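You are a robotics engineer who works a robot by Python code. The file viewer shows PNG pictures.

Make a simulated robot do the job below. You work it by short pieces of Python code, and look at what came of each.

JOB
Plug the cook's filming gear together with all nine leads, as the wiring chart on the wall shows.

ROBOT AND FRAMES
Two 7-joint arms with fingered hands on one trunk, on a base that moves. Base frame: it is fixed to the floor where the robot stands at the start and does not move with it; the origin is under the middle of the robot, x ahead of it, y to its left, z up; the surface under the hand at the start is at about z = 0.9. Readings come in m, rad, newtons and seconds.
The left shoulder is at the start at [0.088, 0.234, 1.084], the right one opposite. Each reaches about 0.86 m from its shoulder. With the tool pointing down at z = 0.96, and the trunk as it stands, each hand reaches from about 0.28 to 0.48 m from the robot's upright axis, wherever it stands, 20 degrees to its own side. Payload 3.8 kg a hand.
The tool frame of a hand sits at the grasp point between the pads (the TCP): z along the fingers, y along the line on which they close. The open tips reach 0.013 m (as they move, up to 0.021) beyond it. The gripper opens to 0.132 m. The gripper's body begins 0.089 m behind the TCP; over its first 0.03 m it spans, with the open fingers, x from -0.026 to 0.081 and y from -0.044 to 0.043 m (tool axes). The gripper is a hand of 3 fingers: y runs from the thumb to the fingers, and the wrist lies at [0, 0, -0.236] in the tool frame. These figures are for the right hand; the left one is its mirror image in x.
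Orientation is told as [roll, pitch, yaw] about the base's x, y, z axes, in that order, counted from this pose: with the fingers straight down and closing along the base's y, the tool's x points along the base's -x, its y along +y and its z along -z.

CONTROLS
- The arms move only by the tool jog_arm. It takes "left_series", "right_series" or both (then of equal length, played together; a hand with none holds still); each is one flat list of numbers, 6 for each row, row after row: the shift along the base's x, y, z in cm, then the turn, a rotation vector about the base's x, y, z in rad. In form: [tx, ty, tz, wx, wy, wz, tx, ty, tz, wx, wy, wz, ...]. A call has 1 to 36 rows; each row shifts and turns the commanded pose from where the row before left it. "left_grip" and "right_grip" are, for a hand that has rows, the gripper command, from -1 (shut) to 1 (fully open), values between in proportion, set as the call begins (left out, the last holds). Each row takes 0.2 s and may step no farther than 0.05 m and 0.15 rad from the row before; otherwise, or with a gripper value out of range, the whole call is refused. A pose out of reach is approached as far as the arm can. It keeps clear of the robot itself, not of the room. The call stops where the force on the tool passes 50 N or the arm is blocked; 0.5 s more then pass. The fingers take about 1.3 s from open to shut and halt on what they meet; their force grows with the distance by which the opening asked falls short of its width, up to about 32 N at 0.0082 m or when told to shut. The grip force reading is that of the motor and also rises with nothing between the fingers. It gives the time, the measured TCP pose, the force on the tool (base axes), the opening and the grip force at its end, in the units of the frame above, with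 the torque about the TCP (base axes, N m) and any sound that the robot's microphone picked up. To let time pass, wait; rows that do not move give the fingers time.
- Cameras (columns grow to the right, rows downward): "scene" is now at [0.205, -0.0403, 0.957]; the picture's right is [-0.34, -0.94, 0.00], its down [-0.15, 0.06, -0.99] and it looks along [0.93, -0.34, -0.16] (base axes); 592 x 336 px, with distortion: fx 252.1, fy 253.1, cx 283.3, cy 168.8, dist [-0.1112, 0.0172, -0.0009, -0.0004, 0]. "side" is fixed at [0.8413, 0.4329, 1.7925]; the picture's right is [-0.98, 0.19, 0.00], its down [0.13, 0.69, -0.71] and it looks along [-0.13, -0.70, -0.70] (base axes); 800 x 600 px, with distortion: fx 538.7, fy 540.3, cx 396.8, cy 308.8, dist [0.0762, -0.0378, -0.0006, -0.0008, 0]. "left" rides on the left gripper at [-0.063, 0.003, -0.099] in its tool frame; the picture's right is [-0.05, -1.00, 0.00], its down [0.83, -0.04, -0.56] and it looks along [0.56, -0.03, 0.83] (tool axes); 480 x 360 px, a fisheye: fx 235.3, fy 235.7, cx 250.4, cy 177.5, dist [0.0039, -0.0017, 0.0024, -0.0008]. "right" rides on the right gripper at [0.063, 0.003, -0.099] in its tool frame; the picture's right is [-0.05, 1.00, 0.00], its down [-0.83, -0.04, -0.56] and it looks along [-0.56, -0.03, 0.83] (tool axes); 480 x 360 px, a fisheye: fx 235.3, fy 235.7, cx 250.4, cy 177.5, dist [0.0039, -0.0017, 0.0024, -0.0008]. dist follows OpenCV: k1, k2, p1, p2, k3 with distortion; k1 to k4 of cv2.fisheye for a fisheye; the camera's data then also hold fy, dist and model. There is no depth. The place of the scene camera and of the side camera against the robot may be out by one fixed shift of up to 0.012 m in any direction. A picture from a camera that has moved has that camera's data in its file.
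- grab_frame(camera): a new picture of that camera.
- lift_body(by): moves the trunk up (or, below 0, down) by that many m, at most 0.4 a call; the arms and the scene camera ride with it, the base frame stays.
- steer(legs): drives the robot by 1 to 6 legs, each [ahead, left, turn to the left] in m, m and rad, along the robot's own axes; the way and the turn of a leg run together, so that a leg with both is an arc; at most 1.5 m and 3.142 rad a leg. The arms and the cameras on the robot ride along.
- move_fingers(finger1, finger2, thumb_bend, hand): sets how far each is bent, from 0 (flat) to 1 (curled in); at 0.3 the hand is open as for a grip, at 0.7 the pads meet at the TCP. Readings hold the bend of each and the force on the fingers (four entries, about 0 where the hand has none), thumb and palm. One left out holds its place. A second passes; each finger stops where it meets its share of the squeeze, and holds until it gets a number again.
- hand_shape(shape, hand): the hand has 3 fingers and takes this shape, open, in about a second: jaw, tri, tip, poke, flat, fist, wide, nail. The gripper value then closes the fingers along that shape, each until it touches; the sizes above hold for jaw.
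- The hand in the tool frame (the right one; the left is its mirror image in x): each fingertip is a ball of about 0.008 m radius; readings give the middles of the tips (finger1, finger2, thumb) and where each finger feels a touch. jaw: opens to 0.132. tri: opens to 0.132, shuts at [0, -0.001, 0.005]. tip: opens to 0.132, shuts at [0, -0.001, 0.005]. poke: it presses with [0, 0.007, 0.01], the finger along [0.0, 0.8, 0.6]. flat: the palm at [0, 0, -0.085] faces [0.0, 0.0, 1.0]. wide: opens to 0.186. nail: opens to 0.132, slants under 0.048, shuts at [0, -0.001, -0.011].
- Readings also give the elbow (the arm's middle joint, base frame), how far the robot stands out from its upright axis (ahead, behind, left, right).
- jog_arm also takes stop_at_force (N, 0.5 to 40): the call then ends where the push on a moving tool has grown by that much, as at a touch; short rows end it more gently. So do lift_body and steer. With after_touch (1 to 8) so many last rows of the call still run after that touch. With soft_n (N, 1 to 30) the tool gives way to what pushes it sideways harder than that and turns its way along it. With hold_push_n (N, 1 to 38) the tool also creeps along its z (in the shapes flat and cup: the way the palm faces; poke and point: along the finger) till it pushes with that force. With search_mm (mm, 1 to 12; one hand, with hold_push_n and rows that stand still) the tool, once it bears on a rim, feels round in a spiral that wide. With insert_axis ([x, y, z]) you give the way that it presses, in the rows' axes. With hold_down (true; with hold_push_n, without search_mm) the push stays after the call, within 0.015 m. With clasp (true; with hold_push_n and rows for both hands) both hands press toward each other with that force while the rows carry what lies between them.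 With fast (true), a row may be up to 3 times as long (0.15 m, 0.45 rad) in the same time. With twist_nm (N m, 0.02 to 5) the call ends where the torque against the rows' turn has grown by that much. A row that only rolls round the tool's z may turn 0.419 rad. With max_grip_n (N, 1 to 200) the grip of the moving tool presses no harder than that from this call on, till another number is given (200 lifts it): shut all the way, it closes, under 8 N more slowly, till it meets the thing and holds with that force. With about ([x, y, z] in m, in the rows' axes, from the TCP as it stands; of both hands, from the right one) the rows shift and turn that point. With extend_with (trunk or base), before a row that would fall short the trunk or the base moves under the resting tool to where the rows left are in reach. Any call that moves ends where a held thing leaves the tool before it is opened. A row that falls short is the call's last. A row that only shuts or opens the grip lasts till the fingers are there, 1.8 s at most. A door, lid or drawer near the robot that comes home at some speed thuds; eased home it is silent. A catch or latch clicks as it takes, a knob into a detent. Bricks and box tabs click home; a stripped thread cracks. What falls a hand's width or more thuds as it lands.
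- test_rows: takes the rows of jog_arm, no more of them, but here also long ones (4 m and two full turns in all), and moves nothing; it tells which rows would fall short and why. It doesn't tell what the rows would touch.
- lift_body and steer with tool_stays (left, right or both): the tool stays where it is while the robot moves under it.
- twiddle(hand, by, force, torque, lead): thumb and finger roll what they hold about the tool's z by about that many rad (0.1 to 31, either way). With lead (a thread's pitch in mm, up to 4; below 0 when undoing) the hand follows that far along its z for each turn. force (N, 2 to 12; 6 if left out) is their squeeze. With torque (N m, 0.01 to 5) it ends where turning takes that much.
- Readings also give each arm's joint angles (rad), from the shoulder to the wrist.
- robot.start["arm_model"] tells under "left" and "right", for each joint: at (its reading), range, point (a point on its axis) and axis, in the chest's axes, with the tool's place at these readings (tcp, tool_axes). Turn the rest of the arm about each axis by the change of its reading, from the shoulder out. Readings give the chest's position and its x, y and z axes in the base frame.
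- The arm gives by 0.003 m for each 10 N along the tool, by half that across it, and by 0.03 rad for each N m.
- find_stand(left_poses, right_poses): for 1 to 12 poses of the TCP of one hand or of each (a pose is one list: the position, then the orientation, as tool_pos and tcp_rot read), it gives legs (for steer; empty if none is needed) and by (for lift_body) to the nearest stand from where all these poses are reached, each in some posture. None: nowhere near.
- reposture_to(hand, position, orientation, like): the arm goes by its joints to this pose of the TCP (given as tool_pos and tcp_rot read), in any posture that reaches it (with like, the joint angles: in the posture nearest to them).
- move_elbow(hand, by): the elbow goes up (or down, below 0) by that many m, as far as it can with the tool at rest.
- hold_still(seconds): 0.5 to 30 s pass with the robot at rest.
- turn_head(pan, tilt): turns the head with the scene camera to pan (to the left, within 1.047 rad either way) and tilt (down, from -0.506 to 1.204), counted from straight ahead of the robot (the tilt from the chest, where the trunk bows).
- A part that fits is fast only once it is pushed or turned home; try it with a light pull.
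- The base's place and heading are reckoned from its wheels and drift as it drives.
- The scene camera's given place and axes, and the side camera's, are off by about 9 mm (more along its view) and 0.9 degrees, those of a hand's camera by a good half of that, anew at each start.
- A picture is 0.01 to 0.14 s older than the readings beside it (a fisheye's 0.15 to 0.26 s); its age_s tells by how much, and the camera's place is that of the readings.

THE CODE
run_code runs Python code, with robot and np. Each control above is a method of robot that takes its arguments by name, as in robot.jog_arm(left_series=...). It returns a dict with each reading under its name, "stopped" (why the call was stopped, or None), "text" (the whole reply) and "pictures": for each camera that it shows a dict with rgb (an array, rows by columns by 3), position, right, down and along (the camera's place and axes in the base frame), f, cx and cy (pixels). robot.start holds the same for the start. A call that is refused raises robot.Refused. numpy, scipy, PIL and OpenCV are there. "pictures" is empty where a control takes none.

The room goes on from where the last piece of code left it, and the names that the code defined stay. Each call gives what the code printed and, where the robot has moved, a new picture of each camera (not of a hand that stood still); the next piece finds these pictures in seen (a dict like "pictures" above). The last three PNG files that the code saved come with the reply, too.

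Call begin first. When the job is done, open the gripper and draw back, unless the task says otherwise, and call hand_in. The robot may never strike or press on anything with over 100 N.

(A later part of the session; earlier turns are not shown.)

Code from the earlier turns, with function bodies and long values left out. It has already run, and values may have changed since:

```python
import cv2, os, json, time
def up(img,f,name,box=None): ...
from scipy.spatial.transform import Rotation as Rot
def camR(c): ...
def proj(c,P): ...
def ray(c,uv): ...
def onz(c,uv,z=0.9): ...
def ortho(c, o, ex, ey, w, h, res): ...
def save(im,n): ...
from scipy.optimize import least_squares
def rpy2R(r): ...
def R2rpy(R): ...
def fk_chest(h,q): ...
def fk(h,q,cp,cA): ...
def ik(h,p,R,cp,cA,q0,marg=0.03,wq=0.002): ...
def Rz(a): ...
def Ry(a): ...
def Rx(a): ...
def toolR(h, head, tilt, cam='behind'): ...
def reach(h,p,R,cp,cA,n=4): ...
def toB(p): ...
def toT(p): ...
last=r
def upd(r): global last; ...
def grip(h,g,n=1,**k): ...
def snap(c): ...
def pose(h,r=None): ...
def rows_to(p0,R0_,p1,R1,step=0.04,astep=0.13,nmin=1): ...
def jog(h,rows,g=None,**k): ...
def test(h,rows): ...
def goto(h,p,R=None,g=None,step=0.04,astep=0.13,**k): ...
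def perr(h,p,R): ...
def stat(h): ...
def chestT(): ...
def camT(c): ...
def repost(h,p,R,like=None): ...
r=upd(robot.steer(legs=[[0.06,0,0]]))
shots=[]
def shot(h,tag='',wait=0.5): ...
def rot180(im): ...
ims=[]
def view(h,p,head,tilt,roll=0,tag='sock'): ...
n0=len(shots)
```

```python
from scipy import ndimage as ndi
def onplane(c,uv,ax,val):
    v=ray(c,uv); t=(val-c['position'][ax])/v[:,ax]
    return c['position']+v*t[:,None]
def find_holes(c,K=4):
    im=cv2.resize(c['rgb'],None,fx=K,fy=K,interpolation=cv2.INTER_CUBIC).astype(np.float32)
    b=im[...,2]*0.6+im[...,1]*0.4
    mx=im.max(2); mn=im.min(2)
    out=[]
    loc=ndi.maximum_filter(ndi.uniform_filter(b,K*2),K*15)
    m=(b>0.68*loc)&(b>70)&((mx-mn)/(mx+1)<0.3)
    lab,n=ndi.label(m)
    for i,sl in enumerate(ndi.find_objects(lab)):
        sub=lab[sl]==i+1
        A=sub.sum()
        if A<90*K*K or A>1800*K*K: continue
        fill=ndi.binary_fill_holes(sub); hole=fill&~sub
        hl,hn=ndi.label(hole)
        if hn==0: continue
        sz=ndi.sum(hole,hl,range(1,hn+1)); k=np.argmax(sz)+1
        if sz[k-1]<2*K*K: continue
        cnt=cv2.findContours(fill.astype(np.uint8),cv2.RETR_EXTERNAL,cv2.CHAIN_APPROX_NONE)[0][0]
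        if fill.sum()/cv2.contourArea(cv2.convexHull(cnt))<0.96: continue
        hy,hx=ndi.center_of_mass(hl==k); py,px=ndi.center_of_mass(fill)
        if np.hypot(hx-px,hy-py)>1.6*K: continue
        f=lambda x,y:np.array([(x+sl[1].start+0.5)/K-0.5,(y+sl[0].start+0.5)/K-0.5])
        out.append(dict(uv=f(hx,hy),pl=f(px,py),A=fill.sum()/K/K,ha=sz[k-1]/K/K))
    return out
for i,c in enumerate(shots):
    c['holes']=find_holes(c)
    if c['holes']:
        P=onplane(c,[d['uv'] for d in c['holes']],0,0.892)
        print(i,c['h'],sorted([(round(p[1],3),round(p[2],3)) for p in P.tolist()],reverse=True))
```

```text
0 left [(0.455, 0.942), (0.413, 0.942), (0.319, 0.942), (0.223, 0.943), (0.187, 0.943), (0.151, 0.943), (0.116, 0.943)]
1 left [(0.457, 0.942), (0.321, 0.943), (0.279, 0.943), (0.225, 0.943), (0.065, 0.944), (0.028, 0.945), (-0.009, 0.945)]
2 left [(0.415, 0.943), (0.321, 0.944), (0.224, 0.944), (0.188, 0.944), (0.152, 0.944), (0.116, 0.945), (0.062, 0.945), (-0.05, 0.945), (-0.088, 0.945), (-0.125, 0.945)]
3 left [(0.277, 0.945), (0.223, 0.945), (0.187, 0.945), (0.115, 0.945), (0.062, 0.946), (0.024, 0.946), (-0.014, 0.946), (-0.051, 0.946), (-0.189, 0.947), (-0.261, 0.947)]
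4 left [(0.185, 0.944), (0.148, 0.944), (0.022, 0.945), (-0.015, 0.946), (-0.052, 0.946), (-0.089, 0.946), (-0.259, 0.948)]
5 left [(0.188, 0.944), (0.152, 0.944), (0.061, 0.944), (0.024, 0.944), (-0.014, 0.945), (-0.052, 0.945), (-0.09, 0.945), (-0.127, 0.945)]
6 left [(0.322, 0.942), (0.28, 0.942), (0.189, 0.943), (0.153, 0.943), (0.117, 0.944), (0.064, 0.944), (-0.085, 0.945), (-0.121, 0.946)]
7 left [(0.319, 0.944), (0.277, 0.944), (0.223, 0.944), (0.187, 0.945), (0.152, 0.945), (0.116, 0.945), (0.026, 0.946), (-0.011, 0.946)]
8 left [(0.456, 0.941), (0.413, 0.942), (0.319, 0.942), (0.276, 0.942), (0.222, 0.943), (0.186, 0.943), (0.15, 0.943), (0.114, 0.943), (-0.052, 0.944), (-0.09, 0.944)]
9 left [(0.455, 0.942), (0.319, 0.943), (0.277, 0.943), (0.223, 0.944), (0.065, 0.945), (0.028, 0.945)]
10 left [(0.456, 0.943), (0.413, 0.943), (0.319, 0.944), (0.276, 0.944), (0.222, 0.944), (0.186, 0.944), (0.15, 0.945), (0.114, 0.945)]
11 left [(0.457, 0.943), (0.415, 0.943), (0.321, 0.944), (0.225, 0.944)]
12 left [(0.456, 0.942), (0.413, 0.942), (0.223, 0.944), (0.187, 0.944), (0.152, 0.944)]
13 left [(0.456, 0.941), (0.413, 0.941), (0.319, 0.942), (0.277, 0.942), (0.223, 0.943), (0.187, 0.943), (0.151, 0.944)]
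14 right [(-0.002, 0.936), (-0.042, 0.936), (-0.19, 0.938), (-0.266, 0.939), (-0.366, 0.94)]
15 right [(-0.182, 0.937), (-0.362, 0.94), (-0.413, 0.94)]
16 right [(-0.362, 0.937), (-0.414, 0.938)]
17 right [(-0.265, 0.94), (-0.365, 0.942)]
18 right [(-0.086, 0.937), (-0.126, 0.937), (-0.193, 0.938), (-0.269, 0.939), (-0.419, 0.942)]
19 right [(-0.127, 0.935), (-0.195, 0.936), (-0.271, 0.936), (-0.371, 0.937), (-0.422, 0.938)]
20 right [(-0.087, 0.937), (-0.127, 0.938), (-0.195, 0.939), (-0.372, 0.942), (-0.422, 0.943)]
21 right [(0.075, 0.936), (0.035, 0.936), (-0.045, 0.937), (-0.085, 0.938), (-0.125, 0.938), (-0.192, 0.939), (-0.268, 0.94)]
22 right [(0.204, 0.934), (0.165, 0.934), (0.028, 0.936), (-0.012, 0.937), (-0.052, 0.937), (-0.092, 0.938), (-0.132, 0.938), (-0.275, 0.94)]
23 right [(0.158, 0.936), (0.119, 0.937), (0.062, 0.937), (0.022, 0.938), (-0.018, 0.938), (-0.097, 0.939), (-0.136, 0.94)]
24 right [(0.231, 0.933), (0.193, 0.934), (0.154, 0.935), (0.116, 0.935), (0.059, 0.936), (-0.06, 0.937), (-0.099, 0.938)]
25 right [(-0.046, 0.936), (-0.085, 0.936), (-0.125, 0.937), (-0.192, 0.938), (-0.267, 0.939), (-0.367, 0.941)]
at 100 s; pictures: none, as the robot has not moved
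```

```python
names=['WV','WP','CV','CP','H1','H2','H3','H4','MP','ML','MR','MM','MMIC','MD','ROUT','DATA','FV','FP']
v0=np.array([.456,.413,.320,.277,.223,.187,.151,.115,.062,.024,-.014,-.051,-.088,-.126,-.190,-.263,-.362,-.412])
obs=[]
for i,c in enumerate(shots):
    for d in c['holes']:
        P=onplane(c,d['uv'],0,0.892 if c['h']=='left' else 0.885)[0]
        k=np.argmin(abs(v0-P[1]))
        if abs(v0[k]-P[1])<0.015 and d['A']>170: obs.append((i,k,d['pl']*0.5+d['uv']*0.5))
print(len(obs))
def corr(c,x):
    d=dict(c); R=camR(c)
    d['position']=c['position']+x[3:6]@R
    R2=Rot.from_rotvec(x[:3]).as_matrix().T@R
    d['right'],d['down'],d['along']=R2
    return d
def ba(sp,sr,fit_f=False):
    nS=len(shots)
    def res(x):
        HE={'left':x[:6],'right':x[6:12]}; Sx=x[12:66].reshape(18,3); Vx=x[66:66+6*nS].reshape(-1,6)
        out=[]
        for i,c in enumerate(shots):
            o=[(k,uv) for j,k,uv in obs if j==i]
            if not o: continue
            d=corr(c,HE[c['h']]+Vx[i]*np.r_[[sr]*3,[sp]*3])
            if fit_f:
                e=x[66+6*nS:][(0 if c['h']=='left' else 3):]
                d['f']*=1+e[0]*0.01; d['fy']*=1+e[0]*0.01; d['cx']+=e[1]; d['cy']+=e[2]
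            out.append(((proj(d,Sx[[k for k,_ in o]])-np.array([uv for _,uv in o]))/0.15).ravel())
        out=np.concatenate(out)
        return np.r_[out,Vx.ravel(),x[:3]/0.02,x[3:6]/0.01,x[6:9]/0.02,x[9:12]/0.01,x[66+6*nS:]/3]
    x0=np.r_[np.zeros(12),np.c_[np.full(18,.892),v0,np.full(18,.94)].ravel(),np.zeros(6*nS),np.zeros(6 if fit_f else 0)]
    s=least_squares(res,x0,loss='soft_l1',x_scale='jac',max_nfev=30)
    return s
for sp,sr,ff in((1e-5,1e-5,False),(5e-4,1e-3,False),(5e-4,1e-3,True)):
    s=ba(sp,sr,ff); x=s.x
    print(sp,ff,'rms px',0.15*np.sqrt(np.mean(s.fun[:2*len(obs)]**2)),'view rms',x[66:66+6*len(shots)].reshape(-1,6).std(0)); print(x[:12], x[66+6*len(shots):])
    print(x[12:66].reshape(18,3).T)
```

```text
146
1e-05 False rms px 0.6596033817317827 view rms [0.0591 0.0595 0.0197 0.2718 0.3564 0.0782]
[-0.0005  0.0046 -0.002   0.0022 -0.0016 -0.0006 -0.0026  0.0028  0.0052  0.0015  0.0056  0.0074] []
[[ 0.8897  0.8897  0.8904  0.8903  0.8915  0.8913  0.8916  0.8922  0.8934  0.8938  0.8942  0.894   0.8955  0.8958  0.8954  0.8959  0.8967  0.8965]
 [ 0.4584  0.4159  0.323   0.2801  0.2264  0.1904  0.1544  0.1186  0.065   0.0264 -0.0116 -0.0494 -0.0879 -0.1259 -0.1905 -0.2643 -0.3618 -0.4114]
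 [ 0.9413  0.9418  0.942   0.9424  0.9423  0.9425  0.9427  0.9427  0.9426  0.9427  0.9427  0.9432  0.9424  0.9427  0.9435  0.9439  0.9437  0.944 ]]
0.0005 False rms px 0.08200361247699316 view rms [0.2789 0.6393 1.3164 1.6196 1.9808 1.5253]
[ 0.0069 -0.0003  0.0029  0.0004 -0.0022  0.0002 -0.0037  0.001   0.0096  0.0001  0.001   0.0067] []
[[ 0.89    0.8901  0.8909  0.8909  0.891   0.8909  0.891   0.8913  0.8915  0.8917  0.8918  0.8918  0.8919  0.8924  0.8925  0.8928  0.893   0.8929]
 [ 0.4556  0.4133  0.3198  0.2776  0.2235  0.1874  0.1515  0.1156  0.0618  0.024  -0.0137 -0.0515 -0.0892 -0.127  -0.1919 -0.2657 -0.363  -0.4125]
 [ 0.9397  0.9399  0.9397  0.94    0.9401  0.9403  0.9404  0.9403  0.9403  0.9403  0.9404  0.9405  0.9405  0.9403  0.9404  0.9405  0.9407  0.9409]]
0.0005 True rms px 0.10622035668523312 view rms [0.6562 0.6653 1.8419 1.7332 1.8978 1.7828]
[ 0.0059 -0.0002  0.0017  0.0002 -0.0017  0.0001 -0.002   0.0002  0.0103  0.0002  0.0006  0.0036] [ 0.09    0.0568  1.17    1.1122 -0.0595 -0.4708]
[[ 0.8903  0.8905  0.8913  0.8912  0.8912  0.8912  0.8912  0.8914  0.8916  0.8916  0.8917  0.8918  0.8916  0.8922  0.892   0.8929  0.8928  0.8933]
 [ 0.4557  0.4133  0.3197  0.2774  0.2232  0.1871  0.1512  0.1154  0.0616  0.0238 -0.0139 -0.0516 -0.0891 -0.1269 -0.1917 -0.2654 -0.3626 -0.4126]
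 [ 0.939   0.9393  0.9394  0.9397  0.9399  0.9401  0.9403  0.9403  0.9402  0.9403  0.9404  0.9404  0.9404  0.9401  0.9403  0.9399  0.9403  0.9402]]
at 100 s; pictures: none, as the robot has not moved
```

```python
s=ba(1e-3,1e-3,False); x=s.x
print(x[:12]); SX=x[12:66].reshape(18,3).copy(); print(SX.T)
HE={'left':x[:6].copy(),'right':x[6:12].copy()}; Vx=x[66:].reshape(-1,6)
rel={'left':[],'right':[]}
for i,c in enumerate(shots):
    d=corr(c,HE[c['h']]+Vx[i]*1e-3); g=corr(c,HE[c['h']])
    t=c['R'].T@(d['position']-c['tcp']); Rr=c['R'].T@camR(d).T
    rel[c['h']].append((t,Rr))
    print(i,c['h'],sum(1 for o in obs if o[0]==i),'true-given',np.round((d['position']-g['position'])*1000,1),'cam in tool',np.round(t*1000,1))
```

```text
[ 0.0003  0.0031 -0.0014  0.0033 -0.0029 -0.0002 -0.0001  0.0049  0.0057  0.0018  0.0044  0.0075]
[[ 0.8874  0.8883  0.8898  0.8903  0.8908  0.8911  0.8915  0.892   0.8926  0.8931  0.8935  0.8936  0.8939  0.8945  0.8949  0.8956  0.8962  0.8963]
 [ 0.4582  0.4165  0.3237  0.2816  0.2275  0.1914  0.1553  0.1193  0.0653  0.0273 -0.0107 -0.0487 -0.0866 -0.1246 -0.1897 -0.2637 -0.3612 -0.4109]
 [ 0.9411  0.941   0.9408  0.9409  0.941   0.9411  0.9412  0.9411  0.9412  0.9412  0.9413  0.9415  0.9415  0.9415  0.9417  0.9418  0.9422  0.9425]]
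0 left 5 true-given [0.1 0.  0.3] cam in tool [-66.4  -0.5 -97.9]
1 left 5 true-given [-0.6 -0.6  0.6] cam in tool [-66.3   0.7 -97.9]
2 left 7 true-given [ 0.5 -0.1 -0.3] cam in tool [-66.3   0.  -97.7]
3 left 8 true-given [ 0.  -0.5 -0.7] cam in tool [-66.2   1.  -97.5]
4 left 7 true-given [-0.7  0.3  0.6] cam in tool [-65.6   1.1 -97.6]
5 left 8 true-given [-0.1 -0.2 -0.3] cam in tool [-65.    1.3 -97.2]
6 left 7 true-given [ 0.8 -1.6  0.5] cam in tool [-66.7   1.3 -97.6]
7 left 8 true-given [0.  0.6 0.1] cam in tool [-65.2   0.8 -98.4]
8 left 8 true-given [-0.3  0.6  0. ] cam in tool [-65.7   0.4 -98.1]
9 left 5 true-given [-0.7  0.8  0.4] cam in tool [-65.7  -0.9 -96.9]
10 left 7 true-given [-0.3  0.8 -0.8] cam in tool [-66.9   1.6 -98. ]
11 left 4 true-given [-0.  -0.5 -0.1] cam in tool [-65.9   0.3 -97.4]
12 left 4 true-given [ 0.9 -0.2 -0.6] cam in tool [-65.8   0.8 -97.3]
13 left 5 true-given [0.8 0.3 0.4] cam in tool [-66.2  -0.7 -97.9]
14 right 4 true-given [-0.1 -0.2 -1.2] cam in tool [ 53.1   4.7 -96.3]
15 right 3 true-given [ 0.5 -0.2 -0.3] cam in tool [ 53.5   6.  -95.1]
16 right 2 true-given [1.  0.4 0.2] cam in tool [ 54.9   5.4 -96.4]
17 right 2 true-given [-0.8 -0.7  0.3] cam in tool [ 56.7   4.5 -96.4]
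18 right 5 true-given [-0.6  0.2  0.4] cam in tool [ 54.2   6.5 -96. ]
19 right 5 true-given [0.1 1.3 1.9] cam in tool [ 53.8   4.  -96.4]
20 right 4 true-given [-0.3  0.5  0.6] cam in tool [ 55.7   4.2 -95.1]
21 right 7 true-given [-0.2 -0.8 -1. ] cam in tool [ 54.4   4.1 -95.5]
22 right 8 true-given [ 0.1  0.2 -0.1] cam in tool [ 53.7   5.6 -95. ]
23 right 7 true-given [-0.   0.4 -0.4] cam in tool [ 55.    5.1 -95. ]
24 right 7 true-given [-0.4 -0.3  1.2] cam in tool [ 54.3   5.9 -94.8]
25 right 4 true-given [ 0.4 -1.  -0.4] cam in tool [ 54.9   4.2 -95.4]
at 100 s; pictures: none, as the robot has not moved
```

```python
NOM={}
for h in('left','right'):
    cs=[c for c in shots if c['h']==h]
    t=np.mean([c['R'].T@(c['position']-c['tcp']) for c in cs],0)
    Rr=Rot.from_matrix([c['R'].T@camR(c).T for c in cs]).mean().as_matrix()
    NOM[h]=(t,Rr); print(h,t,np.std([c['R'].T@(c['position']-c['tcp']) for c in cs],0),np.std([Rot.from_matrix(Rr.T@c['R'].T@camR(c).T).as_rotvec() for c in cs],0))
def cam_from_tcp(c,p,R,t,Rr):
    d=dict(c); d['position']=p+R@t; d['right'],d['down'],d['along']=(R@Rr).T
    return d
def tcp_from_cam(c,t,Rr):
    R=camR(c).T@Rr.T; return c['position']-R@t,R
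def avgpose(c):
    p2,R2=tcp_from_cam(c,*NOM[c['h']])
    return (p2+c['tcp'])/2,Rot.from_matrix([R2,c['R']]).mean().as_matrix()
def ba2(ids,obs,sp=5e-4,sr=8e-4,w=0.5):
    nS=len(ids); O={i:([k for j,k,uv in obs if j==i],np.array([uv for j,k,uv in obs if j==i])) for i in ids}
    base={}
    for i in ids:
        c=shots[i]; p2,R2=tcp_from_cam(c,*NOM[c['h']])
        base[i]=(w*p2+(1-w)*c['tcp'],Rot.from_matrix([R2,c['R']]).mean(weights=[w+1e-9,1-w+1e-9]).as_matrix())
    def res(x):
        x=x*1e-3
        M={h:(NOM[h][0]+x[o+3:o+6],Rot.from_rotvec(x[o:o+3]).as_matrix()@NOM[h][1]) for h,o in(('left',0),('right',6))}
        Sx=SX+x[12:66].reshape(18,3); Vx=x[66:].reshape(-1,6); out=[]
        for n,i in enumerate(ids):
            c=shots[i]; p,R=base[i]
            d=cam_from_tcp(c,p+Vx[n,3:],Rot.from_rotvec(Vx[n,:3]).as_matrix()@R,*M[c['h']])
            out.append(((proj(d,Sx[O[i][0]])-O[i][1])/0.12).ravel())
        return np.r_[np.concatenate(out),(Vx/np.r_[[sr]*3,[sp]*3]).ravel(),x[:3]/0.01,x[3:6]/0.006,x[6:9]/0.01,x[9:12]/0.006]
    s=least_squares(res,np.zeros(66+6*nS),method='lm')
    return s
ids=list(range(len(shots)))
for w in(0,1,0.5):
    s=ba2(ids,obs,w=w); x=s.x; cov=np.linalg.inv(s.jac.T@s.jac)
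    print(w,'cost',s.cost,'rms px',0.12*np.sqrt(np.mean(s.fun[:2*len(obs)]**2)),'max',0.12*abs(s.fun[:2*len(obs)]).max(),'view',x[66:].reshape(-1,6).std(0)); print(x[:12]); print(np.sqrt(np.diag(cov))[:12])
    print((SX+x[12:66].reshape(18,3)*1e-3).T)
```

```text
left [-0.0633  0.0036 -0.0991] [0.0008 0.0008 0.0006] [0.0012 0.0011 0.0012]
right [ 0.0625  0.0036 -0.0993] [0.001  0.0008 0.001 ] [0.0012 0.0013 0.0009]
0 cost 111.57260940532932 rms px 0.07320285802840078 max 0.42563787830729893 view [0.5472 0.1169 0.5287 0.5466 0.5531 0.4669]
[ 3.3434 -2.0492 -1.7311 -1.8759 -2.2457  3.9454 -8.3851  1.0425  3.3327 -8.177   0.7854  6.5316]
[0.7185 1.0903 0.7188 0.4891 0.4585 0.5735 0.7783 1.2769 0.7532 0.5024 0.4727 0.5728]
[[ 0.8886  0.8893  0.8909  0.8913  0.8919  0.8923  0.8927  0.8934  0.8938  0.8944  0.8948  0.895   0.8953  0.8959  0.8963  0.897   0.8979  0.8982]
 [ 0.4567  0.4152  0.3227  0.2807  0.2268  0.1908  0.1548  0.1189  0.0649  0.0269 -0.0111 -0.0491 -0.087  -0.125  -0.19   -0.2642 -0.3622 -0.4122]
 [ 0.9396  0.9394  0.939   0.9391  0.939   0.939   0.939   0.9388  0.9388  0.9387  0.9388  0.9388  0.9388  0.9386  0.9387  0.9387  0.9387  0.9388]]
1 cost 126.05571183848024 rms px 0.07500324384603427 max 0.43240628058612174 view [0.5316 0.1492 0.6485 0.4593 0.629  0.6364]
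[ 1.766  -0.0305 -2.9567 -2.5986 -2.8238  1.5801 -6.8662 -0.4245  2.2182 -8.0763  1.1402  3.7356]
[0.7176 1.0892 0.718  0.4885 0.4584 0.5725 0.7776 1.2776 0.7527 0.502  0.4728 0.5721]
[[ 0.8878  0.8885  0.89    0.8904  0.8909  0.8912  0.8915  0.8923  0.8928  0.8933  0.8937  0.8938  0.8942  0.8948  0.895   0.8958  0.8964  0.8965]
 [ 0.458   0.4162  0.3233  0.2812  0.2272  0.191   0.155   0.1191  0.0651  0.0271 -0.011  -0.0489 -0.0869 -0.1249 -0.19   -0.264  -0.3616 -0.4114]
 [ 0.9409  0.9409  0.9407  0.9409  0.941   0.9411  0.9412  0.941   0.9412  0.9411  0.9412  0.9414  0.9415  0.9414  0.9417  0.9418  0.9421  0.9424]]
0.5 cost 92.37162698440488 rms px 0.0720202844393977 max 0.42903878429291353 view [0.4304 0.0904 0.531  0.3998 0.4897 0.3765]
[ 2.5529 -1.038  -2.3429 -2.2354 -2.5359  2.7618 -7.624   0.3137  2.7763 -8.1296  0.965   5.1322]
[0.7181 1.0897 0.7184 0.4888 0.4584 0.573  0.778  1.2773 0.753  0.5022 0.4727 0.5724]
[[ 0.8882  0.8889  0.8904  0.8908  0.8914  0.8917  0.8921  0.8928  0.8933  0.8939  0.8942  0.8944  0.8947  0.8954  0.8957  0.8964  0.8971  0.8974]
 [ 0.4573  0.4157  0.323   0.2809  0.227   0.1909  0.1549  0.119   0.065   0.027  -0.011  -0.049  -0.087  -0.125  -0.19   -0.2641 -0.3619 -0.4118]
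 [ 0.9402  0.9402  0.9398  0.94    0.94    0.94    0.9401  0.9399  0.94    0.9399  0.94    0.9401  0.9401  0.94    0.9402  0.9403  0.9404  0.9406]]
at 100 s; pictures: none, as the robot has not moved
```

```python
x=s.x*1e-3
MNT={h:(NOM[h][0]+x[o+3:o+6],Rot.from_rotvec(x[o:o+3]).as_matrix()@NOM[h][1]) for h,o in(('left',0),('right',6))}
SK=SX+x[12:66].reshape(18,3); SK[:,2]=0.94
sk=dict(zip(names,SK)); HEAD=0.0106
def cal(c):
    p,R=avgpose(c); d=cam_from_tcp(c,p,R,*MNT[c['h']]); d['tcp']=p; d['R']=R
    return d
def look(h,tag=''): return cal(shot(h,tag))
def topview(c,ctr,z,w=0.08,res=0.0001,grid=True,hh=None):
    hh=hh or w
    im=ortho(c,[ctr[0]+hh/2,ctr[1]+w/2,z],[0,-1,0],[-1,0,0],w,hh,res).copy()
    if grid:
        gs=0.01 if w<0.15 else 0.05
        for v in np.arange(np.ceil((ctr[1]-w/2)/gs)*gs,ctr[1]+w/2,gs):
            i=int(round((ctr[1]+w/2-v)/res)); ov=im.copy(); cv2.line(ov,(i,0),(i,im.shape[0]),(255,255,255),1); im=cv2.addWeighted(im,.7,ov,.3,0); cv2.putText(im,'%d'%round(v*1000),(i+2,12),0,0.42,(0,0,255),1)
        for u in np.arange(np.ceil((ctr[0]-hh/2)/gs)*gs,ctr[0]+hh/2,gs):
            j=int(round((ctr[0]+hh/2-u)/res)); ov=im.copy(); cv2.line(ov,(0,j),(im.shape[1],j),(255,255,255),1); im=cv2.addWeighted(im,.7,ov,.3,0); cv2.putText(im,'%d'%round(u*1000),(2,j-2),0,0.42,(0,0,255),1)
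    return im
c=cal(shots[25]); c2=cal(shots[13])
save(topview(c,[0.72,-0.25],0.905,0.4,0.0005),'a.png')
save(topview(c2,[0.72,0.3],0.905,0.4,0.0005),'b.png')
save(np.hstack([topview(cal(shots[i]),[0.815,0.338],0.91) for i in(9,11)]),'c.png')
```

```text
at 100 s; pictures: a.png, b.png, c.png
```

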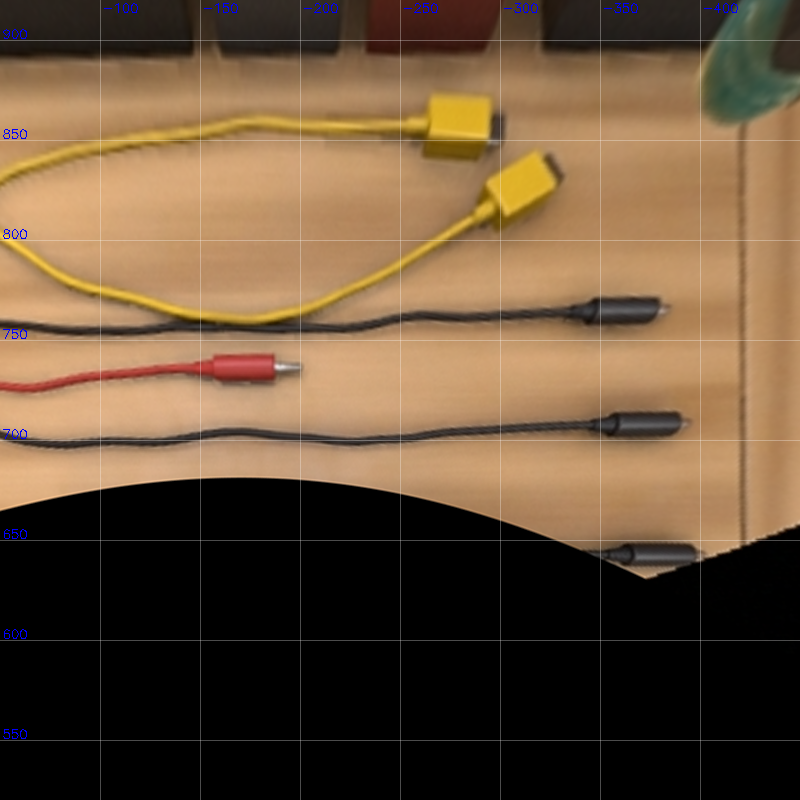

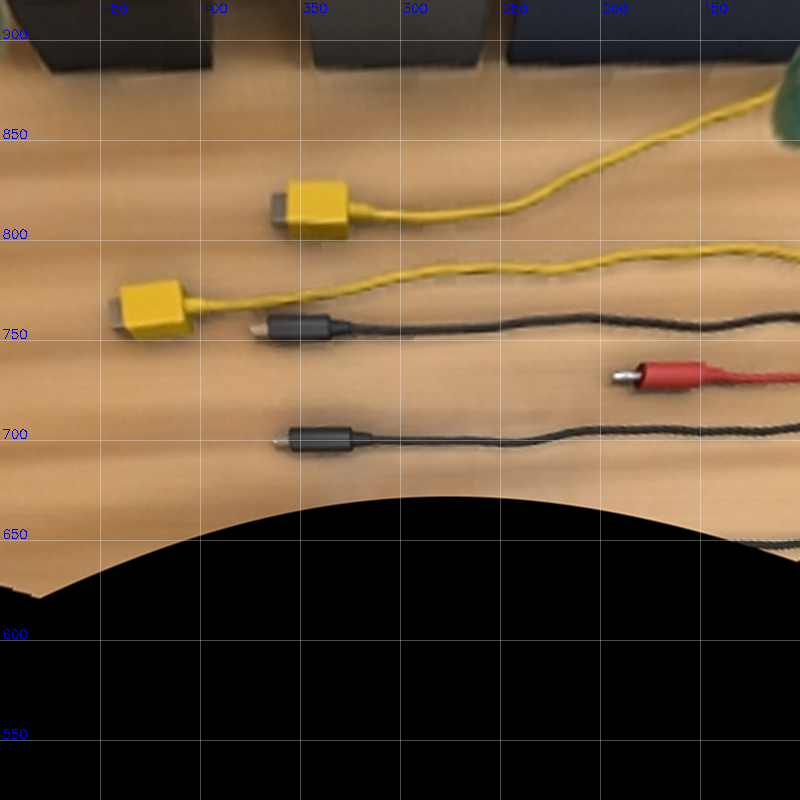

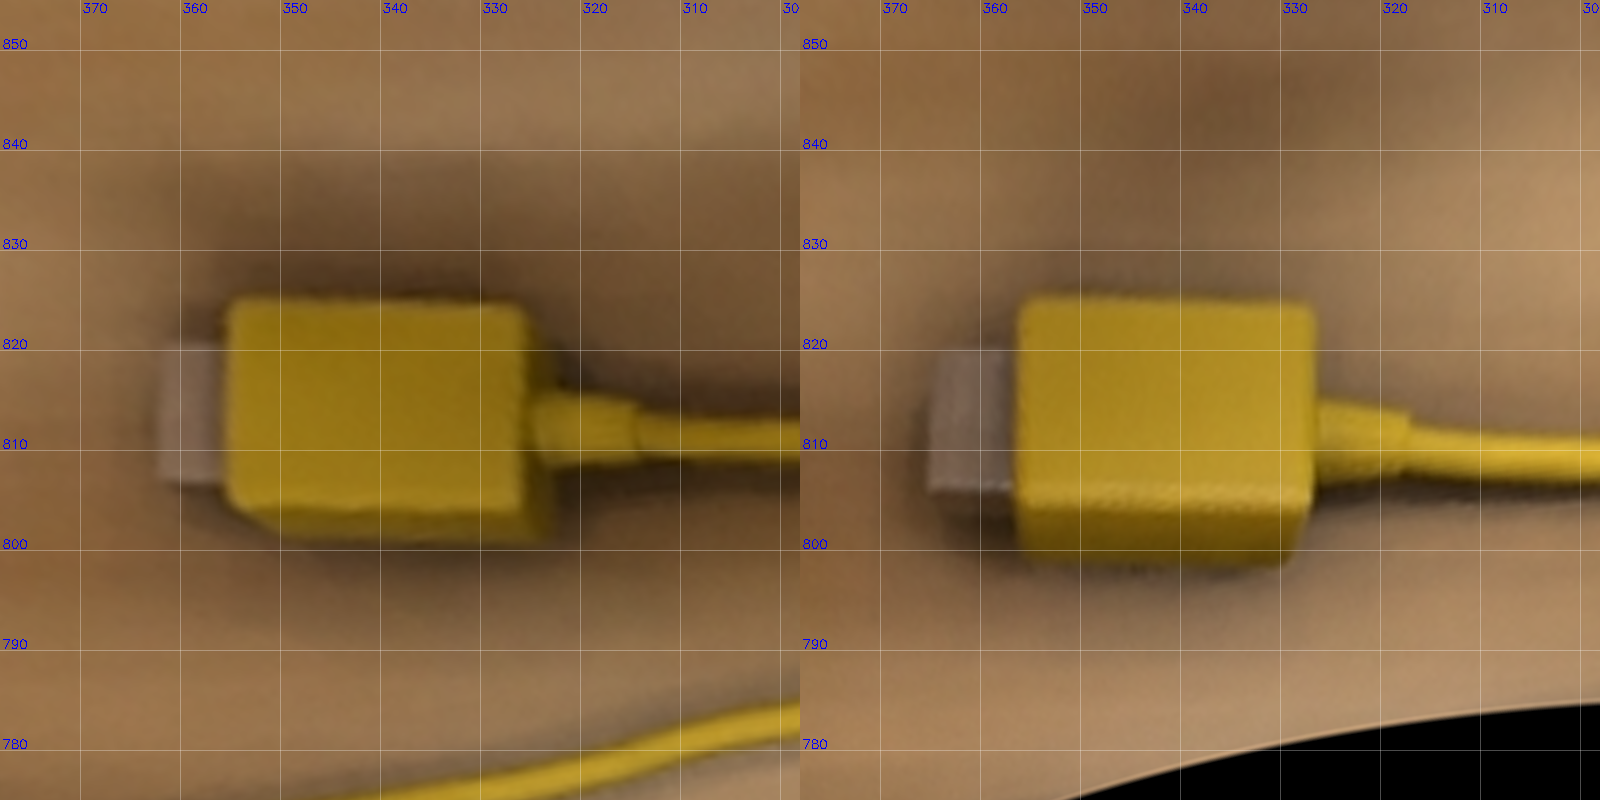

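```python
def gval(w): return float(np.clip(w/0.132*2-1,-1,1))
goto('right',[0.60,-0.01,1.04],toolR('right',0,0),g=gval(0.021)); grip('right',gval(0.021)); upd(robot.hold_still(seconds=0.5)); stat('right'); print(last['right_fingertips'])
c=camT(snap('scene')); p,R=pose('right')
def frontview(c,ctr,w=0.16,hh=0.16,res=0.0002):
    im=ortho(c,[ctr[0],ctr[1]+w/2,ctr[2]+hh/2],[0,-1,0],[0,0,-1],w,hh,res).copy(); ov=im.copy()
    for k in range(0,im.shape[1],int(round(0.01/res))): cv2.line(ov,(k,0),(k,im.shape[0]),(255,255,255),1)
    for k in range(0,im.shape[0],int(round(0.01/res))): cv2.line(ov,(0,k),(im.shape[1],k),(255,255,255),1)
    return cv2.addWeighted(im,.75,ov,.25,0)
save(frontview(c,p+[0,0,0.04]),'a.png')
c=look('right'); up(rot180(c['rgb']),2,'b.png')
tips=np.array(last['right_fingertips']); im=cv2.resize(c['rgb'],None,fx=5,fy=5,interpolation=cv2.INTER_CUBIC)
for t in tips:
    P=c['tcp']+c['R']@t; uv=proj(c,P)[0]; rad=0.008/np.linalg.norm(P-c['position'])*c['f']
    cv2.circle(im,tuple(int(a) for a in(uv+0.5)*5),int(rad*5),(255,0,0),1)
save(im[450:1200,800:1700],'b.png')
```

```text
right p [ 0.6021 -0.0093  1.0399] z-axis [-0.002  0.    -1.   ] x-axis [-1.    -0.     0.002] F [-0.515  -0.3237  0.2   ] gap 0.0211 q [1.73, 0.663, -1.115, 1.84, 1.716, -1.712, -0.014]
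[[0.0122, 0.0182, 0.0055], [-0.0119, 0.0186, 0.0055], [-0.0002, -0.0187, 0.0033]]
at 103 s; pictures: scene, right, side, a.png, b.png
```

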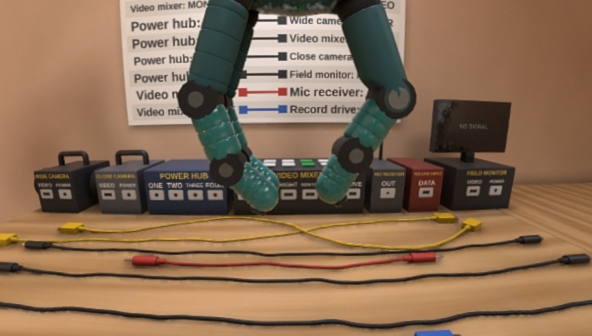

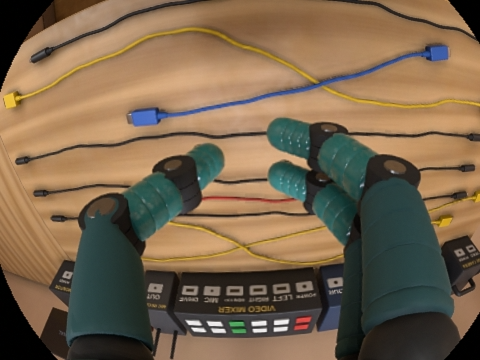

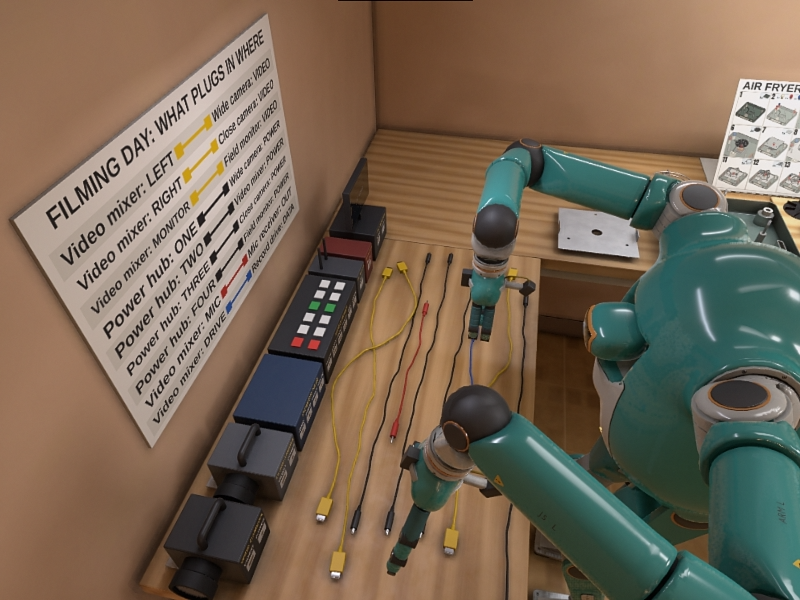

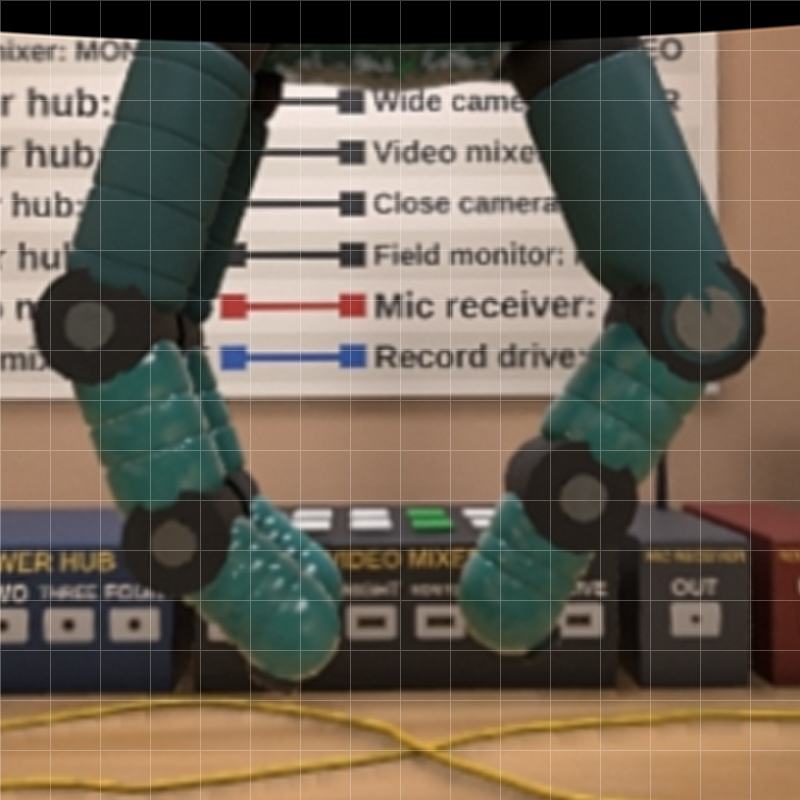

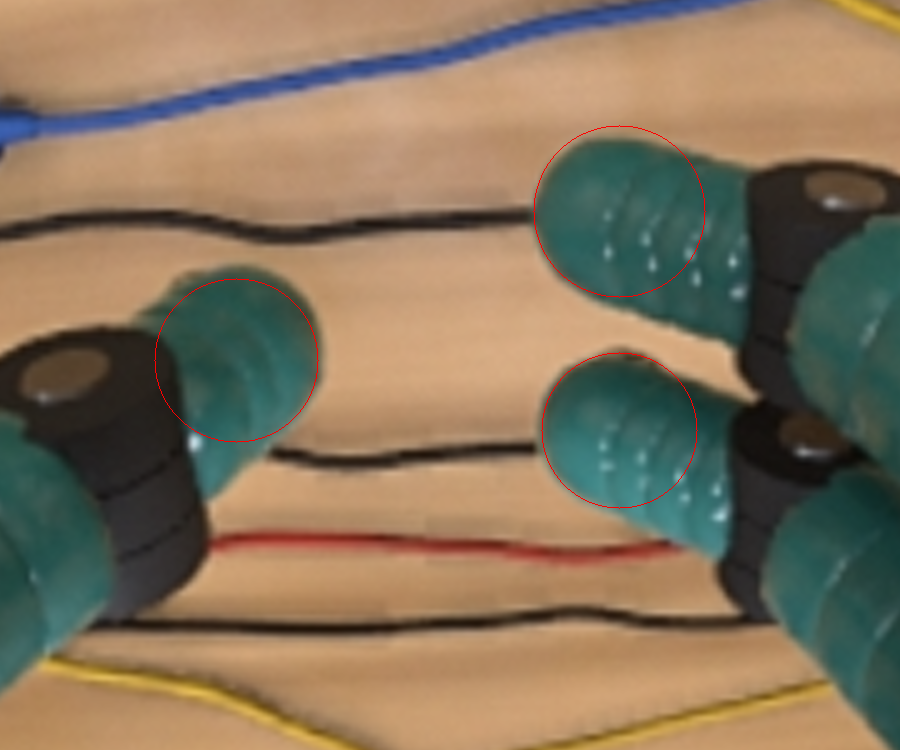

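```python
from scipy.optimize import minimize
# plug frame: origin at centre of body's front face, x toward tip, z up
DIM={'Y':dict(L=.030,W=.021,H=.011,round=False,tl=.009,tw=.014,th=.0045,rr=.0035,rr2=.003),
     'B':dict(L=.030,W=.017,H=.009,round=False,tl=.012,tw=.012,th=.0045,rr=.0035,rr2=.003),
     'K':dict(L=.030,W=.011,H=.011,round=True,tl=.010,tw=.0055,th=.0055,rr=.0035,rr2=.003),
     'R':dict(L=.030,W=.011,H=.011,round=True,tl=.014,tw=.0035,th=.0035,rr=.0035,rr2=.003)}
def ring(x,r,n=16):
    a=np.arange(n)*2*np.pi/n; return np.c_[np.full(n,x),r*np.cos(a),r*np.sin(a)]
def rbox(x0,x1,w,h,b):
    P=[]
    for x,sx in((x0,1),(x1,-1)):
        for sy in(-1,1):
            for sz in(-1,1):
                P+=[[x,sy*(w/2-b),sz*(h/2-b)],[x+sx*b,sy*w/2,sz*(h/2-b)],[x+sx*b,sy*(w/2-b),sz*h/2]]
    return np.array(P)
def parts(d):
    if d['round']:
        body=np.vstack([ring(0,d['W']/2-.0005),ring(-.0006,d['W']/2),ring(-d['L']+.0006,d['W']/2),ring(-d['L'],d['W']/2-.0005)]); tip=np.vstack([ring(0,d['tw']/2),ring(d['tl'],d['tw']/2)])
    else:
        body=rbox(-d['L'],0,d['W'],d['H'],0.0008); tip=rbox(0,d['tl'],d['tw'],d['th'],0.0001)
    rel=np.vstack([ring(-d['L'],d['rr']),ring(-d['L']-.010,d['rr2'])])
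    return body,rel,tip
def sig(x): return 1/(1+np.exp(-np.clip(x,-30,30)))
def colmask(im,kind):
    f=im.astype(np.float32)+2; R_,G_,B_=f[...,0],f[...,1],f[...,2]
    if kind=='Y': M=sig(((G_-B_)/R_-0.49)/0.04)*sig((R_/G_-0.95)/0.04)
    elif kind=='R': M=sig((0.52-G_/R_)/0.035)
    elif kind=='B': M=sig((B_/(G_+R_)*2-1.15)/0.1)*sig((B_/G_-1.12)/0.04)
    else: M=sig((1.22-R_/B_)/0.06)*sig((1.2-G_/R_)/0.04)
    teal=sig((G_/R_-1.15)/0.04)*sig((1.15-B_/G_)/0.04)
    return M,teal
KS=4
def prep(c,kind,P,R,pad=14):
    uv=proj(c,np.vstack(parts(DIM[kind]))@R.T+P)
    x0,y0=np.maximum(np.floor(uv.min(0)-pad),0).astype(int); x1,y1=np.minimum(np.ceil(uv.max(0)+pad),[c['rgb'].shape[1],c['rgb'].shape[0]]).astype(int)
    im=cv2.resize(c['rgb'][y0:y1,x0:x1],None,fx=KS,fy=KS,interpolation=cv2.INTER_CUBIC)
    M,teal=colmask(im,kind); Wt=1-cv2.dilate(teal,np.ones((7,7)))
    return dict(c=c,im=im,M=M,W=Wt,o=np.array([x0,y0]))
def hull(pp,pts):
    uv=(proj(pp['c'],pts)-pp['o']+0.5)*KS-0.5
    return np.round(cv2.convexHull(uv.astype(np.float32))[:,0]*16).astype(np.int32)
def sdf(pp,pts):
    H=hull(pp,pts)/16.
    if 'XY' not in pp:
        Y,X=np.mgrid[0:pp['M'].shape[0]:2,0:pp['M'].shape[1]:2]; pp['XY']=np.stack([X.ravel(),Y.ravel()],1).astype(np.float32)
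        pp['m']=pp['M'][::2,::2].ravel(); pp['w']=pp['W'][::2,::2].ravel()
    uv=(proj(pp['c'],pts)-pp['o']+0.5)*KS-0.5
    H=uv[cv2.convexHull(uv.astype(np.float32),returnPoints=False)[:,0]]
    E=np.roll(H,-1,0)-H; Ln=np.linalg.norm(E,axis=1); ok=Ln>1e-3; N=np.c_[E[ok,1],-E[ok,0]]/Ln[ok,None]; off=(N*H[ok]).sum(1)
    if (N@H.mean(0)-off).max()>0: N=-N; off=-off
    return (pp['XY']@N.T-off).max(1)
def silres(pp,d,P,R,soft=2.0):
    b,rl,tp=parts(d)
    sd=np.minimum(sdf(pp,b@R.T+P),sdf(pp,rl@R.T+P))
    return (sig(-sd/soft)-pp['m'])*pp['w']
def draw(pp,d,P,R):
    im=pp['im'].copy()
    for pts,col in zip(parts(d),[(0,255,255),(0,255,255),(255,0,255)]):
        cv2.polylines(im,[hull(pp,pts@R.T+P)],True,col,1,cv2.LINE_AA,4)
    return im
def tile(ims,H=400):
    ims=[cv2.resize(i,(max(1,int(i.shape[1]*H/i.shape[0])),H),interpolation=cv2.INTER_CUBIC) for i in ims]; return np.hstack(ims)
def refine_by_sockets(c,SKk=None):
    # camera pose refined on visible holes (prior 0.6 mm, 1 mrad)
    o=[]
    for d in c.get('holes') or find_holes(c):
        uv=(d['uv']+d['pl'])/2; e=np.linalg.norm(proj(c,SK)-uv,axis=1); k=e.argmin()
        if e[k]<6 and d['A']>170: o.append((k,uv))
    if not o: return c
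    f=lambda x:np.r_[((proj(corr(c,x*1e-3),SK[[k for k,_ in o]])-np.array([u for _,u in o]))/0.12).ravel(),x[:3]/0.8,x[3:]/0.5]
    return corr(c,least_squares(f,np.zeros(6)).x*1e-3)
cs=[refine_by_sockets(cal(shots[i])) for i in(9,10,11,12)]
P0=np.array([0.8145,0.3555,0.9055]); R_0=Rz(np.pi/2-0.03)
pps=[prep(c,'Y',P0,R_0) for c in cs]
def f(x):
    d=dict(DIM['Y']); d['L']+=x[4]*1e-3; d['W']+=x[5]*1e-3; d['H']+=x[6]*1e-3; d['rr']+=x[7]*1e-3; d['rr2']+=x[8]*1e-3
    f.d=d; f.P=P0+x[:3]*1e-3; f.R=Rz(x[3]*0.05)@R_0
    return np.concatenate([silres(pp,d,f.P,f.R) for pp in pps])
t=time.time(); s=least_squares(f,np.zeros(9),diff_step=None,max_nfev=25,jac='3-point',x_scale=1.0); f(s.x); print(s.x,f.P,f.d,time.time()-t)
save(tile([draw(pp,f.d,f.P,f.R) for pp in pps],330),'a.png')
```

```text
[-0.0942 -0.2799  0.7615 -0.0658 -0.9987 -1.0059 -0.7092  0.556   0.0501] [0.8144 0.3552 0.9063] {'L': np.float64(0.029001301863589592), 'W': np.float64(0.01999410174737982), 'H': np.float64(0.010290829142004588), 'round': False, 'tl': 0.009, 'tw': 0.014, 'th': 0.0045, 'rr': np.float64(0.0040559957948411735), 'rr2': np.float64(0.003050119115263631)} 14.238424062728882
at 103 s; pictures: a.png
```

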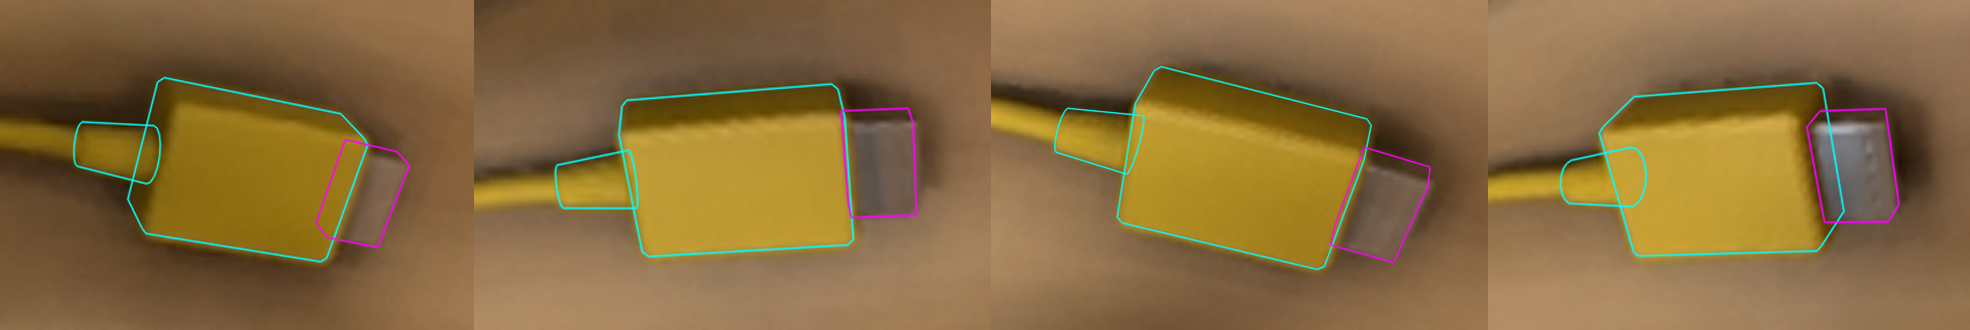

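```python
goto('right',[0.66,-0.25,1.08],toolR('right',0,0))
r=upd(robot.steer(legs=[[0.05,0.05,0]])); print(r['stopped'],toT(list(r['robot x, y, heading'][:2])+[0]),r['robot x, y, heading'][2])
r=upd(robot.lift_body(by=-0.03)); print(r['stopped'],chestT())
R=toolR('left',np.pi/2,0); p=[0.80,0.33,1.0]
print(test('left',rows_to(*pose('left'),p,R))['text'])
goto('left',p,R,g=gval(0.036)); stat('left')
c=look('left'); save(topview(c,[0.80,0.34],0.905,0.2,0.00025),'a.png')
```

```text
None [0.2695 0.0507 0.    ] -0.397
None (array([0.2863, 0.0482, 1.1465]), array([[ 0.9571,  0.0004, -0.2898],
       [-0.0005,  1.    , -0.0001],
       [ 0.2898,  0.0002,  0.9571]]))
every row is in reach
left fingertips at the last pose, as now bent (base frame): [[0.929, -0.043, 0.993], [0.938, -0.021, 0.993], [0.796, 0.026, 0.994]]
left p [0.8016 0.329  0.9988] z-axis [-0.006  0.001 -1.   ] x-axis [0.0042 1.     0.001 ] F [-0.3925  0.1611 -0.9   ] gap 0.0351 q [1.522, 1.155, -0.867, 1.564, 1.571, -1.827, 0.74]
at 111 s; pictures: scene, right, left, side, a.png
```

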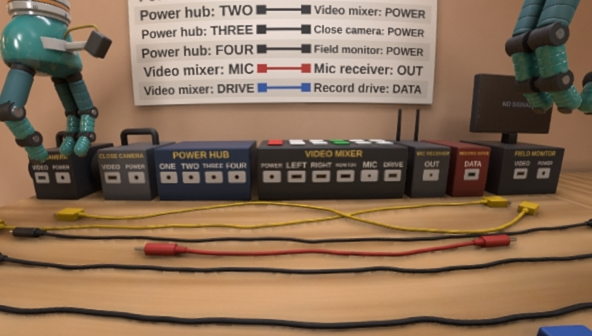

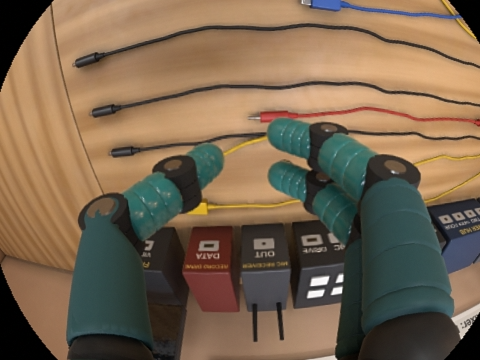

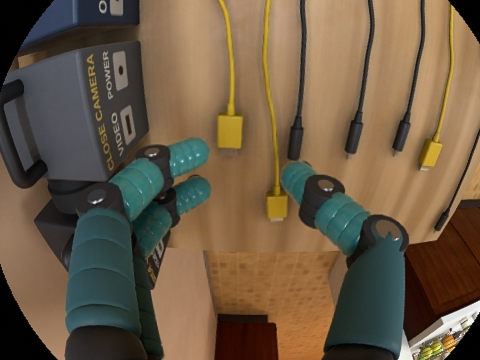

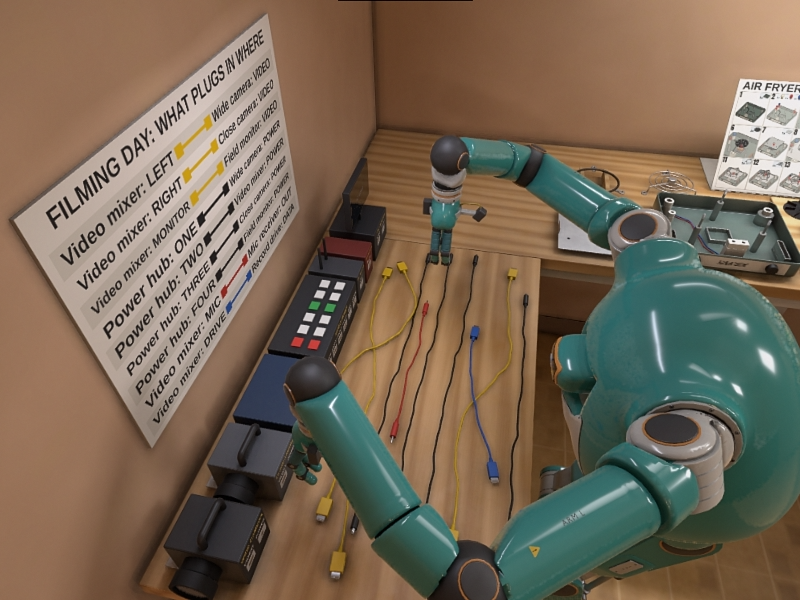

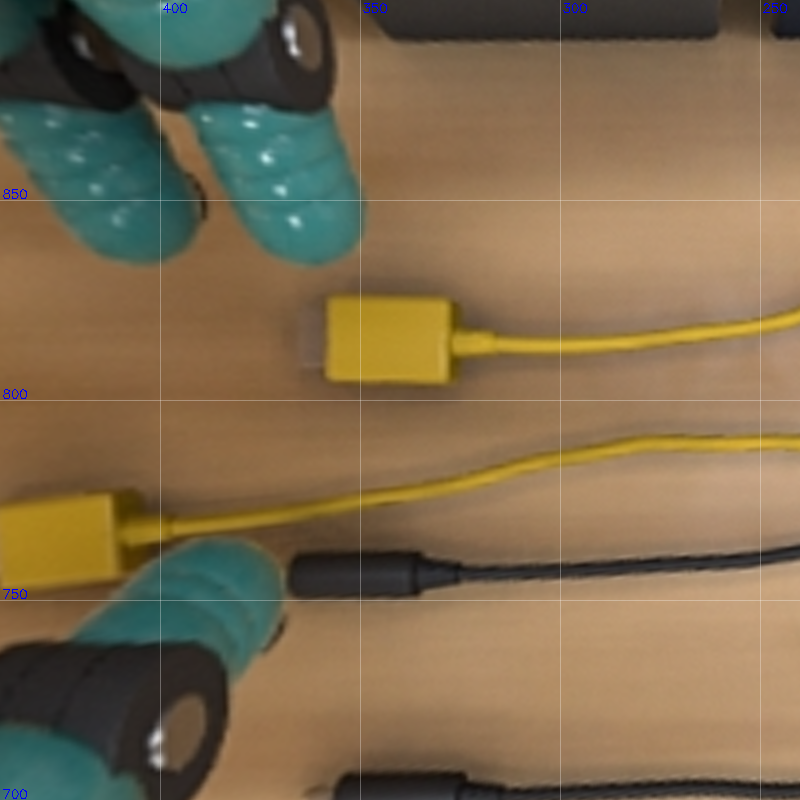

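```python
def colmask(im,kind):
    f=im.astype(np.float32)+2; R_,G_,B_=f[...,0],f[...,1],f[...,2]
    if kind=='Y': M=sig(((G_-B_)/R_-0.44)/0.03)*sig((R_/G_-0.95)/0.04)
    elif kind=='R': M=sig((0.55-G_/R_)/0.03)*sig((B_/G_-0.8)/0.04)
    elif kind=='B': M=sig((B_/(G_+R_)*2-1.1)/0.08)*sig((B_/G_-1.1)/0.04)
    else: M=sig((1.3-R_/B_)/0.06)*sig((1.2-G_/R_)/0.04)
    teal=sig((G_/R_-1.15)/0.04)*sig((1.15-B_/G_)/0.04)
    return M,teal
def gn(f,x0,it=12,h=0.05,lim=2.5):
    x=np.array(x0,float); r=f(x); lam=1e-3
    for i in range(it):
        J=np.stack([(f(x+h*e)-r)/h for e in np.eye(len(x))],1); A=J.T@J; g=J.T@r
        for k in range(6):
            dx=-np.linalg.solve(A+lam*np.diag(np.diag(A))+1e-9*np.eye(len(x)),g); m=abs(dx).max()
            if m>lim: dx*=lim/m
            r2=f(x+dx)
            if r2@r2<r@r: x=x+dx; r=r2; lam/=3; break
            lam*=6
        else: break
        if abs(dx).max()<0.01: break
    f(x); return x,r@r
ZT=0.9005
def fit_table(c,kind,uv0,head0,wide=True):
    d=DIM[kind]; P=np.array([uv0[0],uv0[1],ZT+d['H']/2]); hd=head0
    for soft,pad in(((10,22),(2,12)) if wide else ((3,12),)):
        pp=prep(c,kind,P,Rz(hd),pad)
        def f(x):
            f.hd=hd+x[2]*0.05; f.P=P+np.r_[x[:2],0]*1e-3+0.015*(Rz(f.hd)-Rz(hd))[:,0]
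            return silres(pp,d,f.P,Rz(f.hd),soft)
        x,cost=gn(f,np.zeros(3),20); P=f.P; hd=f.hd
    return P,hd,draw(pp,d,P,Rz(hd))
def est(h):
    c=look(h); return c,c['tcp'],c['R']
def nudge(h,dp,w=(0,0,0),n=1,g=None,**k):
    return jog(h,[list(np.r_[toB(dp)*100/n,toB(w)/n])]*n,g,**k)
def move_from(h,p0,R0_,p,R,g=None,step=0.04,astep=0.13,**k):
    return jog(h,rows_to(p0,R0_,p,R,step,astep),g,**k)
P,hd,im1=fit_table(c,'Y',[0.815,0.356],np.pi/2); print(P,hd)
BACK=0.021
def grasp_pose(h,P,hd,z,back=None):
    b=BACK if back is None else back
    p=P-b*Rz(hd)[:,0]; p[2]=z; return p,toolR(h,hd,0)
p,R=grasp_pose('left',P,hd,0.95); p[0]-=0.004
goto('left',p,R,step=0.02,stop_at_force=4); c=look('left'); print(c['tcp'],p)
P,hd,im2=fit_table(c,'Y',P,hd,False); print(P,hd)
save(tile([im1,im2]),'a.png')
```

```text
[0.8151 0.3554 0.906 ] 1.5485068070342756
[0.8085 0.3352 0.9495] [0.8106 0.3344 0.95  ]
[0.814 0.356 0.906] 1.5408249923122346
at 114 s; pictures: scene, left, side, a.png
```

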